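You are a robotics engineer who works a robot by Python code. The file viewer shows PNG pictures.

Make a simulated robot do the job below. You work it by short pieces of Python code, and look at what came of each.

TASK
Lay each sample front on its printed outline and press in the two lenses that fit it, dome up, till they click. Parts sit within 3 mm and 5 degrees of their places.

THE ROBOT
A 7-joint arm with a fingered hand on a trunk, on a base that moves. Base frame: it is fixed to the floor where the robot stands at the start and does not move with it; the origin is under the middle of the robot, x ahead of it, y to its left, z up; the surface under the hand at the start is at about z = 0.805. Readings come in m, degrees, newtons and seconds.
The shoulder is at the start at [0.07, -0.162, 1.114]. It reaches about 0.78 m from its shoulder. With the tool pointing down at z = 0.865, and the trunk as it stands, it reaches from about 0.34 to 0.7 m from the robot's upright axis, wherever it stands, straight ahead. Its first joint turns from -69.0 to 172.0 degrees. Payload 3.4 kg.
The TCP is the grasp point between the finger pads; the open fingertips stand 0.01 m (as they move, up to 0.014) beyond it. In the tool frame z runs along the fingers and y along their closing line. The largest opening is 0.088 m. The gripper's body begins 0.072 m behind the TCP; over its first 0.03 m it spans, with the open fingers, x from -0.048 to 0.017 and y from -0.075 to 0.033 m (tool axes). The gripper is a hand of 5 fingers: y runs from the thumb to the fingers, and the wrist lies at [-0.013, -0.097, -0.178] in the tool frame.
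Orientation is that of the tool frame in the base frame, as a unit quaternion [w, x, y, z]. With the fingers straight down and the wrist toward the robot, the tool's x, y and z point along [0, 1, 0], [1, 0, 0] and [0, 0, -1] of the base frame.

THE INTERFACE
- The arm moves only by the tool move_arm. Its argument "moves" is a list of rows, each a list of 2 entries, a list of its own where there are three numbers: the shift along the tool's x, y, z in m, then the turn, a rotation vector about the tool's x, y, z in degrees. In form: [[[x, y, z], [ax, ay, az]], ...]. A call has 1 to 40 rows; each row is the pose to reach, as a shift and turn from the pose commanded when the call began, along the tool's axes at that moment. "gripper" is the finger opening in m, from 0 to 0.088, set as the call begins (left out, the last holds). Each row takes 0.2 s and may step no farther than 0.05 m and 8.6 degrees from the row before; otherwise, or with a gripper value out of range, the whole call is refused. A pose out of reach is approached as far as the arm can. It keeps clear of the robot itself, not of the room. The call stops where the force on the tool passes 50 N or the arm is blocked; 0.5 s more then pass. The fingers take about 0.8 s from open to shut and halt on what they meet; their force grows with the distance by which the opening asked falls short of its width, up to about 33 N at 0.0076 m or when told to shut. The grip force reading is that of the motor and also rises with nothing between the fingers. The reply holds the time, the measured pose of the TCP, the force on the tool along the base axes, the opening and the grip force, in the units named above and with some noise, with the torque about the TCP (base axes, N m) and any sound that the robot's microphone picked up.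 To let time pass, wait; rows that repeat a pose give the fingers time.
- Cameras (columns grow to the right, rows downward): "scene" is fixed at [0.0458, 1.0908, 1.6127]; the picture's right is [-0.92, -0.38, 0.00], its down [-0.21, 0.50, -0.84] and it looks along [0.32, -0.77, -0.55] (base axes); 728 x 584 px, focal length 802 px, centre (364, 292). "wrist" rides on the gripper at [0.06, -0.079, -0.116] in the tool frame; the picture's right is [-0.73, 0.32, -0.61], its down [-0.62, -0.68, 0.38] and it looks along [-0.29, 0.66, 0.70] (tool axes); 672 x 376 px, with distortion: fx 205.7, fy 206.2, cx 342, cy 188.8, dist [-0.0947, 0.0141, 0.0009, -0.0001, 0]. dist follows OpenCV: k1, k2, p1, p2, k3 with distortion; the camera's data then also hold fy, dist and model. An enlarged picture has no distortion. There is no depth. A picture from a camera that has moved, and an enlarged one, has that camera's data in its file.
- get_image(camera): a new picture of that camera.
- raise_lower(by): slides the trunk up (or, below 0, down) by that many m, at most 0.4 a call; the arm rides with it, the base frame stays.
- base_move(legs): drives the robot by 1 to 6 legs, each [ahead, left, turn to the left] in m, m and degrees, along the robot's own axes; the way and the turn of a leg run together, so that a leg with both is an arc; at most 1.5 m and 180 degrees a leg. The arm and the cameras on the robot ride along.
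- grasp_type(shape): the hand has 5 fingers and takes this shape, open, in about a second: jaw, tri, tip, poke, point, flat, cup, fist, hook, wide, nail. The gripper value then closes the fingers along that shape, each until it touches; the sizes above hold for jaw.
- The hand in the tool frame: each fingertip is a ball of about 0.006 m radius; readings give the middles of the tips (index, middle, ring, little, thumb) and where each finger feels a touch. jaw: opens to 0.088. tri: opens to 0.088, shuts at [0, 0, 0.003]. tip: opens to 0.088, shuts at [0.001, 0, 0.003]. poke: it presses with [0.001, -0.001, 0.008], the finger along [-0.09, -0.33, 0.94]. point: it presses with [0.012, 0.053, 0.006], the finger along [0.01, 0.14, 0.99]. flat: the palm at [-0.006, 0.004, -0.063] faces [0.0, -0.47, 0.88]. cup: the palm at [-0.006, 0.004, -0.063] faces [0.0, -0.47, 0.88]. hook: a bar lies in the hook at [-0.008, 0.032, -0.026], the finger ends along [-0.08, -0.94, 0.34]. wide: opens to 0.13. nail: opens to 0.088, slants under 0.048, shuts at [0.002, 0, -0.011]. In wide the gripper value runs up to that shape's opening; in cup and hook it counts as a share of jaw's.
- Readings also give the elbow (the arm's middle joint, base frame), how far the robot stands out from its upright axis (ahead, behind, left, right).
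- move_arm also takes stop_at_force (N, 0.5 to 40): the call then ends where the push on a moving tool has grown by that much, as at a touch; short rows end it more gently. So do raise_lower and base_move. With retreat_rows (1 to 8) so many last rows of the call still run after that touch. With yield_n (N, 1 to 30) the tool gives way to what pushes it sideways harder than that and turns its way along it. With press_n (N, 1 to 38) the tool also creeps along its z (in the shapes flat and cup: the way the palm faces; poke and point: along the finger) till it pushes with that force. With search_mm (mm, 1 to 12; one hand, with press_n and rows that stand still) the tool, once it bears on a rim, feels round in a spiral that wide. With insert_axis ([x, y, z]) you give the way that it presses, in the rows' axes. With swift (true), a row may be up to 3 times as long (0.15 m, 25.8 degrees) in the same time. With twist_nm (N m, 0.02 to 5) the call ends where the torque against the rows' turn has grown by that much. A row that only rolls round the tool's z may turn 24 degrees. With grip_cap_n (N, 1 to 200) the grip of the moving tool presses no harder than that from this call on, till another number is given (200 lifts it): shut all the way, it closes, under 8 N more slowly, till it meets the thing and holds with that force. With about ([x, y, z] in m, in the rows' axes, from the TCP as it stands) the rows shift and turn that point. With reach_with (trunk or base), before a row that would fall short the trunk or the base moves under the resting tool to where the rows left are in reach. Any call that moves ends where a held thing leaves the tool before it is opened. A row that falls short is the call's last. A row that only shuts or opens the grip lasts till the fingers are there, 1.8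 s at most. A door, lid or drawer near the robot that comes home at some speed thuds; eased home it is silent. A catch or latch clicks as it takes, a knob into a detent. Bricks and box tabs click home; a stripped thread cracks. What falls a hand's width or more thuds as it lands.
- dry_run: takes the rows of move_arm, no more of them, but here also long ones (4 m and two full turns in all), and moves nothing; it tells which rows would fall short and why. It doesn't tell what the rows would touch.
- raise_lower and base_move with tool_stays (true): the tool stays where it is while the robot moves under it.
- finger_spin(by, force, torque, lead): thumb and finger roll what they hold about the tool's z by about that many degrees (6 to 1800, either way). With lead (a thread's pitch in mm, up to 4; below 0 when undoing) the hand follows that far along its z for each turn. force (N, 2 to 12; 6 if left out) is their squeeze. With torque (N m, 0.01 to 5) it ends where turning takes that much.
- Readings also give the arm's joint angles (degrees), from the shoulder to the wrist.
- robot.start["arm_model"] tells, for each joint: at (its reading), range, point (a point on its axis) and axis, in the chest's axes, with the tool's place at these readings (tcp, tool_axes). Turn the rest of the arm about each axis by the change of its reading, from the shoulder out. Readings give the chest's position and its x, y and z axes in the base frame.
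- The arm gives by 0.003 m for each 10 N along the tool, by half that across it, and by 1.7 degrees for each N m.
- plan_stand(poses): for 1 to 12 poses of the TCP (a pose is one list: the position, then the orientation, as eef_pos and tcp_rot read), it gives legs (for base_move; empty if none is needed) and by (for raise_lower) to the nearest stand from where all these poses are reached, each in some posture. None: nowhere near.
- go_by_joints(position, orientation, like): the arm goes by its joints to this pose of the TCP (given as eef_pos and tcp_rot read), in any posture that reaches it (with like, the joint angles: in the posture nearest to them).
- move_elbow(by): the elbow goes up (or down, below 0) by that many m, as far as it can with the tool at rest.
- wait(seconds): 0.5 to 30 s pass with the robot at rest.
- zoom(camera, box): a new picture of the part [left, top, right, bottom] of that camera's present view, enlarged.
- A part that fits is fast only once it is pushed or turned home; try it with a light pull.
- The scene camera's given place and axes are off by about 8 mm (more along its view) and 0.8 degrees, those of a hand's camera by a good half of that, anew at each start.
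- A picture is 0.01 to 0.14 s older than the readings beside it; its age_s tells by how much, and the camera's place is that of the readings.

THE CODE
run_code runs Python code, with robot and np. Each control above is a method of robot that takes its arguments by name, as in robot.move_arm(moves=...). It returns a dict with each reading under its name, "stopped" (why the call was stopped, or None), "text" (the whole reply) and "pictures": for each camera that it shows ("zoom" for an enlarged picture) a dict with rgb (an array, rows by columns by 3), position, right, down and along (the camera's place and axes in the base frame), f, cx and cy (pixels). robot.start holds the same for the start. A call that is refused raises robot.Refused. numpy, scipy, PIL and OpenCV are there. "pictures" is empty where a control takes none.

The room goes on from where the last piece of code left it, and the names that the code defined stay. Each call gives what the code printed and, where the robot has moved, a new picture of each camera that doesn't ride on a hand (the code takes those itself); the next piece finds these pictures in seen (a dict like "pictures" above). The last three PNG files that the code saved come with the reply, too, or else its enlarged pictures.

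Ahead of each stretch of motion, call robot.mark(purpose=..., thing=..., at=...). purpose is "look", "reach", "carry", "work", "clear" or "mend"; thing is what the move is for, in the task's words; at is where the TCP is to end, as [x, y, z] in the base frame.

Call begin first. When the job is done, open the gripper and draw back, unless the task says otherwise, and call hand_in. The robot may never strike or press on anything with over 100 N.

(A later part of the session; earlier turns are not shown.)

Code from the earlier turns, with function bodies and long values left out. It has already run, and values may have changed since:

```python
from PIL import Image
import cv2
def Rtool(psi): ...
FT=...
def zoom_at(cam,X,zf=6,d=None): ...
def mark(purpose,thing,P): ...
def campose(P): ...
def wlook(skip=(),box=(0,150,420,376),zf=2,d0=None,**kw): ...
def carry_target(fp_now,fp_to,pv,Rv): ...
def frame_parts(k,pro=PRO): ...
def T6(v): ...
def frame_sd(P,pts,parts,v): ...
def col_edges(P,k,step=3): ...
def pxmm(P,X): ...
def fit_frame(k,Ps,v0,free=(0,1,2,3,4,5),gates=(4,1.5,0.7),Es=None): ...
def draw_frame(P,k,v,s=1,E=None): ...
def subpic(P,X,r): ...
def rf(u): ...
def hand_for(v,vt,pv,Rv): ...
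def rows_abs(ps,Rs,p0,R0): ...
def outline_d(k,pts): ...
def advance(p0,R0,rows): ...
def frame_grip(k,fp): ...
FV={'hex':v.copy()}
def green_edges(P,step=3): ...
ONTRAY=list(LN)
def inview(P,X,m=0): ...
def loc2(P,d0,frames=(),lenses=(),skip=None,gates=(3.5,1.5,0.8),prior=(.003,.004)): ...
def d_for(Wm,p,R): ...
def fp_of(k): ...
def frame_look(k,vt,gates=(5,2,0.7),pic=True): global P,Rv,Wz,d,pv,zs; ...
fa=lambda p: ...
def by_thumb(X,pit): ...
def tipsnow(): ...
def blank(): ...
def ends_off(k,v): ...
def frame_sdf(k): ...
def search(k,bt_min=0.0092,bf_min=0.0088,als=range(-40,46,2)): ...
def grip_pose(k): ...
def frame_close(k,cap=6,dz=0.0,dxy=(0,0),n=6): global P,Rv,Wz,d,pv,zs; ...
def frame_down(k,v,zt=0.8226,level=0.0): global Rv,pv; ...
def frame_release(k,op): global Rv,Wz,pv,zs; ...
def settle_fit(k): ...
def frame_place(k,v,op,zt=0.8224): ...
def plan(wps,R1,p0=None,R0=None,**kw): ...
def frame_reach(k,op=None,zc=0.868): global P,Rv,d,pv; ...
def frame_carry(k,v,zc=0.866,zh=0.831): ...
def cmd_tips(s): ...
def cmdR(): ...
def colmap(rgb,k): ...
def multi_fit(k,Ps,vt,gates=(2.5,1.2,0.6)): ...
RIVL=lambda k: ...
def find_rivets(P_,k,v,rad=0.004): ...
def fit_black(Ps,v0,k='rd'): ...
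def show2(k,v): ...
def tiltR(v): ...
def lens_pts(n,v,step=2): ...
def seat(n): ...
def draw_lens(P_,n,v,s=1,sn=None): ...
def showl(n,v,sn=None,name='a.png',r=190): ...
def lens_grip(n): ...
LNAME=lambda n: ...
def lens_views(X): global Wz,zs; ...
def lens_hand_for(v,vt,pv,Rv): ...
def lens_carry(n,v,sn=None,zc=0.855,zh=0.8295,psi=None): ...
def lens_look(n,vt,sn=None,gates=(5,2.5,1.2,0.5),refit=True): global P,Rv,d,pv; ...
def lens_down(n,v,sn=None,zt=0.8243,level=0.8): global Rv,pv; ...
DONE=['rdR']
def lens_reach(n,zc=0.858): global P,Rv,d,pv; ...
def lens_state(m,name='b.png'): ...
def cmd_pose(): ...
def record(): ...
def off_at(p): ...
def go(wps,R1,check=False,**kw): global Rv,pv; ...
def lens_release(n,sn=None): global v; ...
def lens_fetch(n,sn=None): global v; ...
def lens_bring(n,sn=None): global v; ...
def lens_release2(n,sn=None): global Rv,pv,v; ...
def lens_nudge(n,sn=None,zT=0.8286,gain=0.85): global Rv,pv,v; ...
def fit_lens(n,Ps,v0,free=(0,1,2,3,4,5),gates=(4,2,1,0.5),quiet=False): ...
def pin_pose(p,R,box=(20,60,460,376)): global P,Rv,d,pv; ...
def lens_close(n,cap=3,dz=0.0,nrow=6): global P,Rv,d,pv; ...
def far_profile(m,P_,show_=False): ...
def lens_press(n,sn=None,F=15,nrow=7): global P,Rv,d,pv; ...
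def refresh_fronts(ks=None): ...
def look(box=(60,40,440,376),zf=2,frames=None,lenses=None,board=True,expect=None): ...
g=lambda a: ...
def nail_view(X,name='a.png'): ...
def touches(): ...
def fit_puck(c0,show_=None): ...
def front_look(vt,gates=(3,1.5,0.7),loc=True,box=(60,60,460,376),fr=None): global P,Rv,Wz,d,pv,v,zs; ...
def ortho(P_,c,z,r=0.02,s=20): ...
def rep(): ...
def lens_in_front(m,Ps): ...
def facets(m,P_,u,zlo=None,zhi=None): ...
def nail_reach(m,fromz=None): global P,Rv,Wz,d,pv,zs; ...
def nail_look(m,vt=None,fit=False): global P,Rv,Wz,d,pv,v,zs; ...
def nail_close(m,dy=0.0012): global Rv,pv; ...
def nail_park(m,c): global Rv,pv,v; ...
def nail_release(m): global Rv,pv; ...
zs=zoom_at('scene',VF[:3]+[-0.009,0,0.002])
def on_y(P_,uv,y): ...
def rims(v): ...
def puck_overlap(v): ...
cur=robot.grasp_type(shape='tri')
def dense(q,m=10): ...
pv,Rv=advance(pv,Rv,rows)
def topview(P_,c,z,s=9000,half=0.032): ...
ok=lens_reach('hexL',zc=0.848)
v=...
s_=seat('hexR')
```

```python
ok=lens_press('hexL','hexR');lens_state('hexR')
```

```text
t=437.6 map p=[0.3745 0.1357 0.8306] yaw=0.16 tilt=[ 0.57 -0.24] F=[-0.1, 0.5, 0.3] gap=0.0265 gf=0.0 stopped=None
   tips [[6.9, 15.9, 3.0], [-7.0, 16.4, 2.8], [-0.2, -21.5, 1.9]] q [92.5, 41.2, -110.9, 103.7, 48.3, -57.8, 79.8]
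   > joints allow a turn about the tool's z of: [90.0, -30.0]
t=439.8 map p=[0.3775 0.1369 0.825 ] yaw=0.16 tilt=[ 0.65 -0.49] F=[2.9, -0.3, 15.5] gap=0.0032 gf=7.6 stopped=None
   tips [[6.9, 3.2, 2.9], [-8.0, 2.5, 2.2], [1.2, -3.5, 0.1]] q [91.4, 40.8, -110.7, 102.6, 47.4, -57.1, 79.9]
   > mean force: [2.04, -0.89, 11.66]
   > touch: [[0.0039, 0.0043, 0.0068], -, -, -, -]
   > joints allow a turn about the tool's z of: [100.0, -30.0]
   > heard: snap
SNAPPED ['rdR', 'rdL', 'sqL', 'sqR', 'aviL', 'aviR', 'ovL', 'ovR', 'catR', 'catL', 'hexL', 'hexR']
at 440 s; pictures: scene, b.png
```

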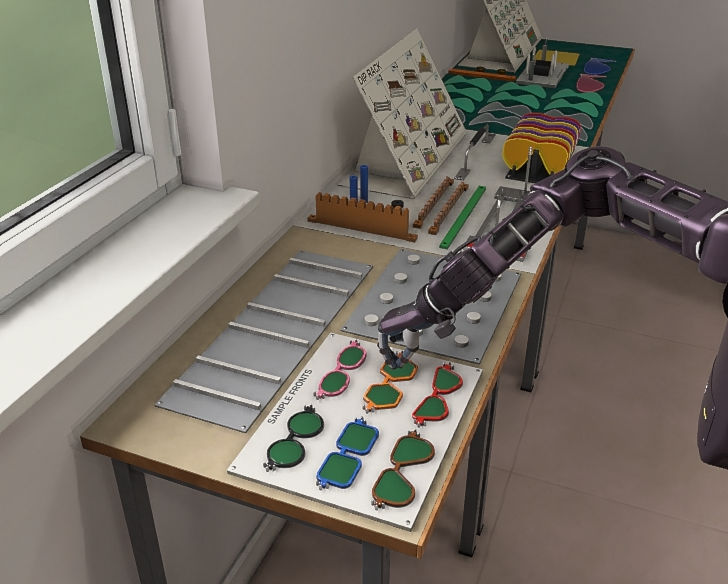

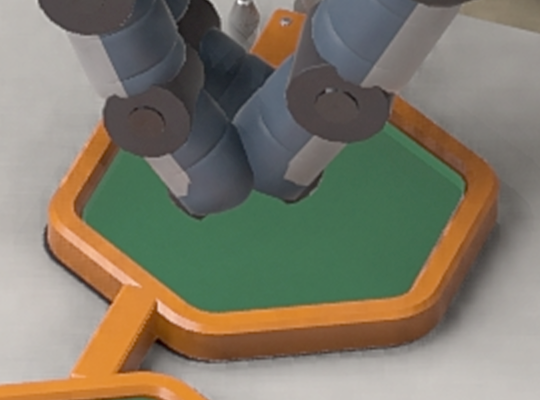

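```python
end=np.array([0.36,0.02,0.94])
mark('clear',LNAME('hexR'),end)
go([[pv[0],pv[1],0.885],end],Rtool(0),check=True,v0=0.012,acc=0.012,v1=0.006,rad=0.04,gripper=0.088)
```

```text
t=441.8 map p=[0.3617 0.0186 0.9368] yaw=0.24 tilt=[0. 0.] F=[-0.4, 0.0, -0.6] gap=0.0818 gf=0.0 stopped=None
   tips [[7.4, 49.0, 2.1], [-6.7, 49.9, 2.9], [0.3, -49.7, 1.2]] q [107.2, 60.4, -107.5, 106.5, 68.5, -60.2, 52.9]
   > joints allow a turn about the tool's z of: [80.0, -90.0]
at 442 s; pictures: scene
```

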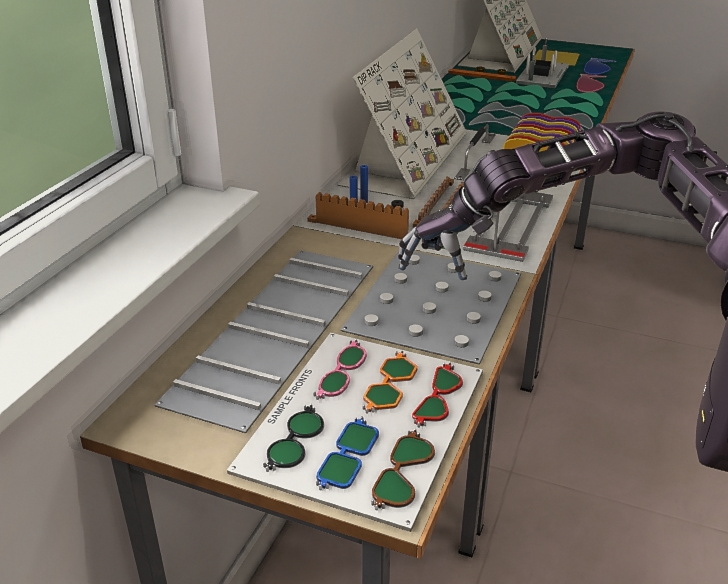

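```python
refresh_fronts()
for kk in FV:
    if kk=='rd': continue
    Z=[zoom_at('scene',np.r_[seat(kk+s)[:2],0.817]) for s in 'LR']
print()
for n in DONE:
    z_=zoom_at('scene',np.r_[seat(n)[:2],0.817]);fp_=[b for a,b in far_profile(n,z_)]
    print(n,'edge top over board: median',round(float(np.median(fp_)),1),'range',float(np.percentile(fp_,15).round(1)),float(np.percentile(fp_,85).round(1)),len(fp_))
zb=zoom_at('scene',np.r_[0.378,0.25,0.815],zf=2.7);Image.fromarray(g(cv2.resize(zb['rgb'],None,fx=1.6,fy=1.6,interpolation=cv2.INTER_CUBIC))).save('a.png')
zr=zoom_at('scene',np.r_[FT['rd'][:2],0.815]+[-0.009,0,0]);Image.fromarray(g(cv2.resize(zr['rgb'],None,fx=1.3,fy=1.3,interpolation=cv2.INTER_CUBIC))).save('b.png')
print('rd',FV['rd'],FT['rd'])
try:
    fv,E=fit_frame('rd',[zr],FV['rd'],free=(0,1,3),gates=(2,1.2,0.6));print('rd off outline',((fv[:2]-FT['rd'][:2])*1000).round(1),np.degrees(fv[3]-FT['rd'][2]))
except Exception as e: print(e)
```

```text
hex: xyz=[0.3836 0.1713 0.813 ] yaw,roll,pitch=[0.31 0.   0.  ] n=[522, 522] med=0.10mm
    shift [-0.2  0.1] off outline [-0.2  0.8] 0.49
ov: xyz=[0.4652 0.171  0.813 ] yaw,roll,pitch=[0.31 0.   0.  ] n=[434, 434] med=0.09mm
    shift [-0. -0.] off outline [-0.2  0.9] 0.48
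cat: xyz=[0.3029 0.1718 0.813 ] yaw,roll,pitch=[-0.17  0.    0.  ] n=[452, 451] med=0.10mm
    shift [-0.  0.] off outline [0.6 1.1] 0.01
sq: xyz=[0.3838 0.3399 0.813 ] yaw,roll,pitch=[0.16 0.   0.  ] n=[421, 409] med=0.09mm
    shift [0. 0.] off outline [-0.5  0.4] 0.33
avi: xyz=[0.3029 0.3402 0.813 ] yaw,roll,pitch=[0.17 0.   0.  ] n=[382, 363] med=0.14mm
    shift [-0. -0.] off outline [0.1 0.5] 0.35

rdR edge top over board: median 5.3 range 4.6 6.0 13
rdL edge top over board: median 5.3 range 4.8 5.9 12
sqL edge top over board: median 5.2 range 5.1 5.5 10
sqR edge top over board: median 5.3 range 5.2 5.4 10
aviL edge top over board: median 5.7 range 5.6 5.7 11
aviR edge top over board: median 5.4 range 5.4 5.5 11
ovL edge top over board: median 5.3 range 5.2 5.5 9
ovR edge top over board: median 5.3 range 5.2 5.5 8
catR edge top over board: median 5.3 range 5.1 5.4 10
catL edge top over board: median 5.5 range 5.4 5.6 6
hexL edge top over board: median 5.4 range 5.2 5.5 13
hexR edge top over board: median 5.3 range 5.2 5.4 13
rd [ 0.46517341  0.33976144  0.81300704 -0.00629672  0.          0.        ] [ 0.4659      0.33922287 -0.00307178]
rd: xyz=[0.4652 0.3403 0.813 ] yaw,roll,pitch=[-0.18  0.    0.  ] n=[311] med=0.13mm
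rd off outline [-0.7  1.1] -0.005437308034554793
at 463 s; pictures: a.png, b.png
```

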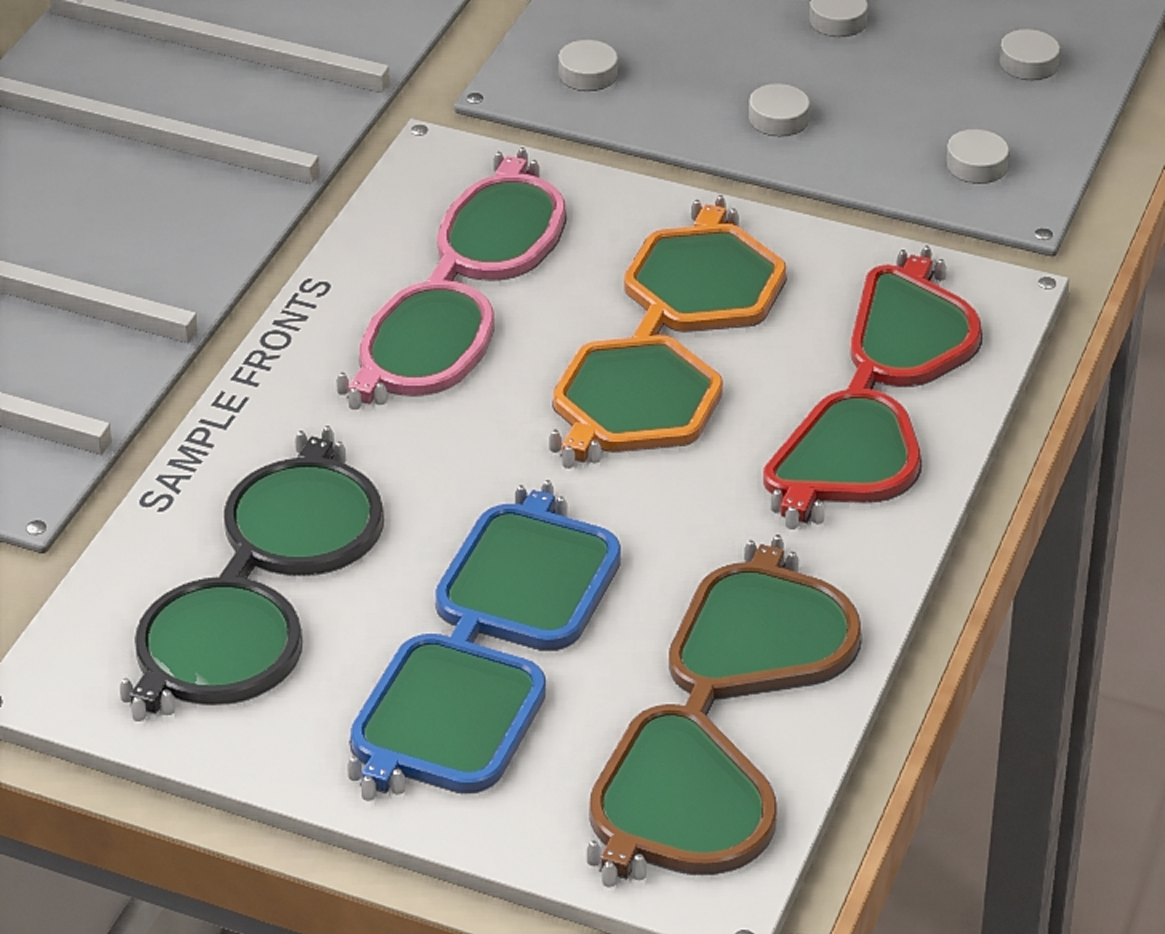

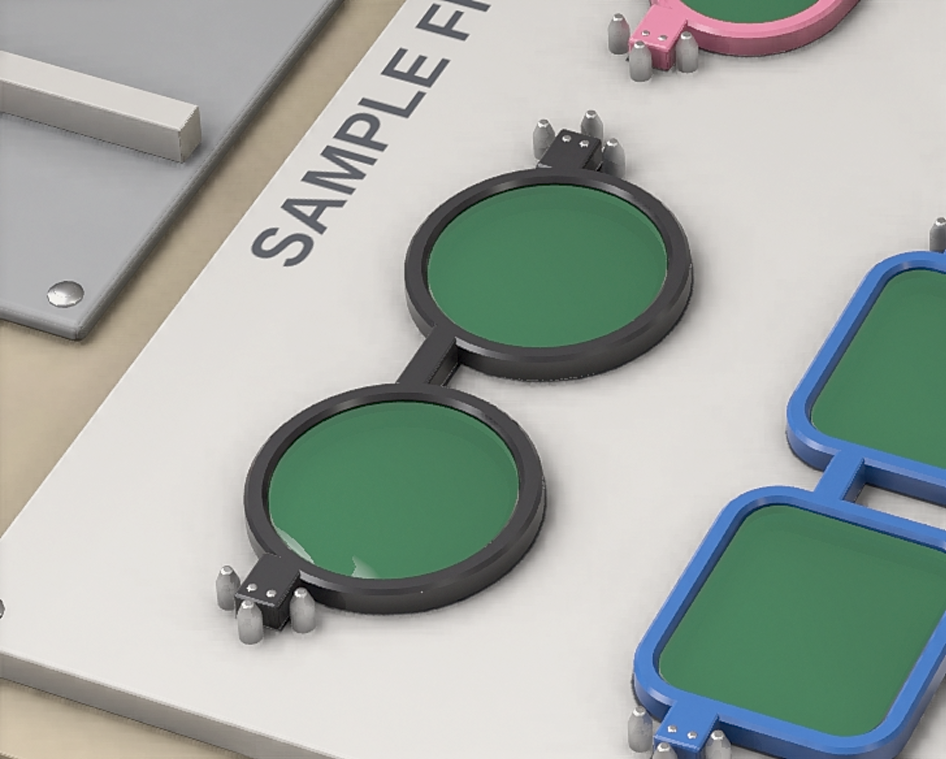

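Request:
hand_in()

```text
Handed in.
```

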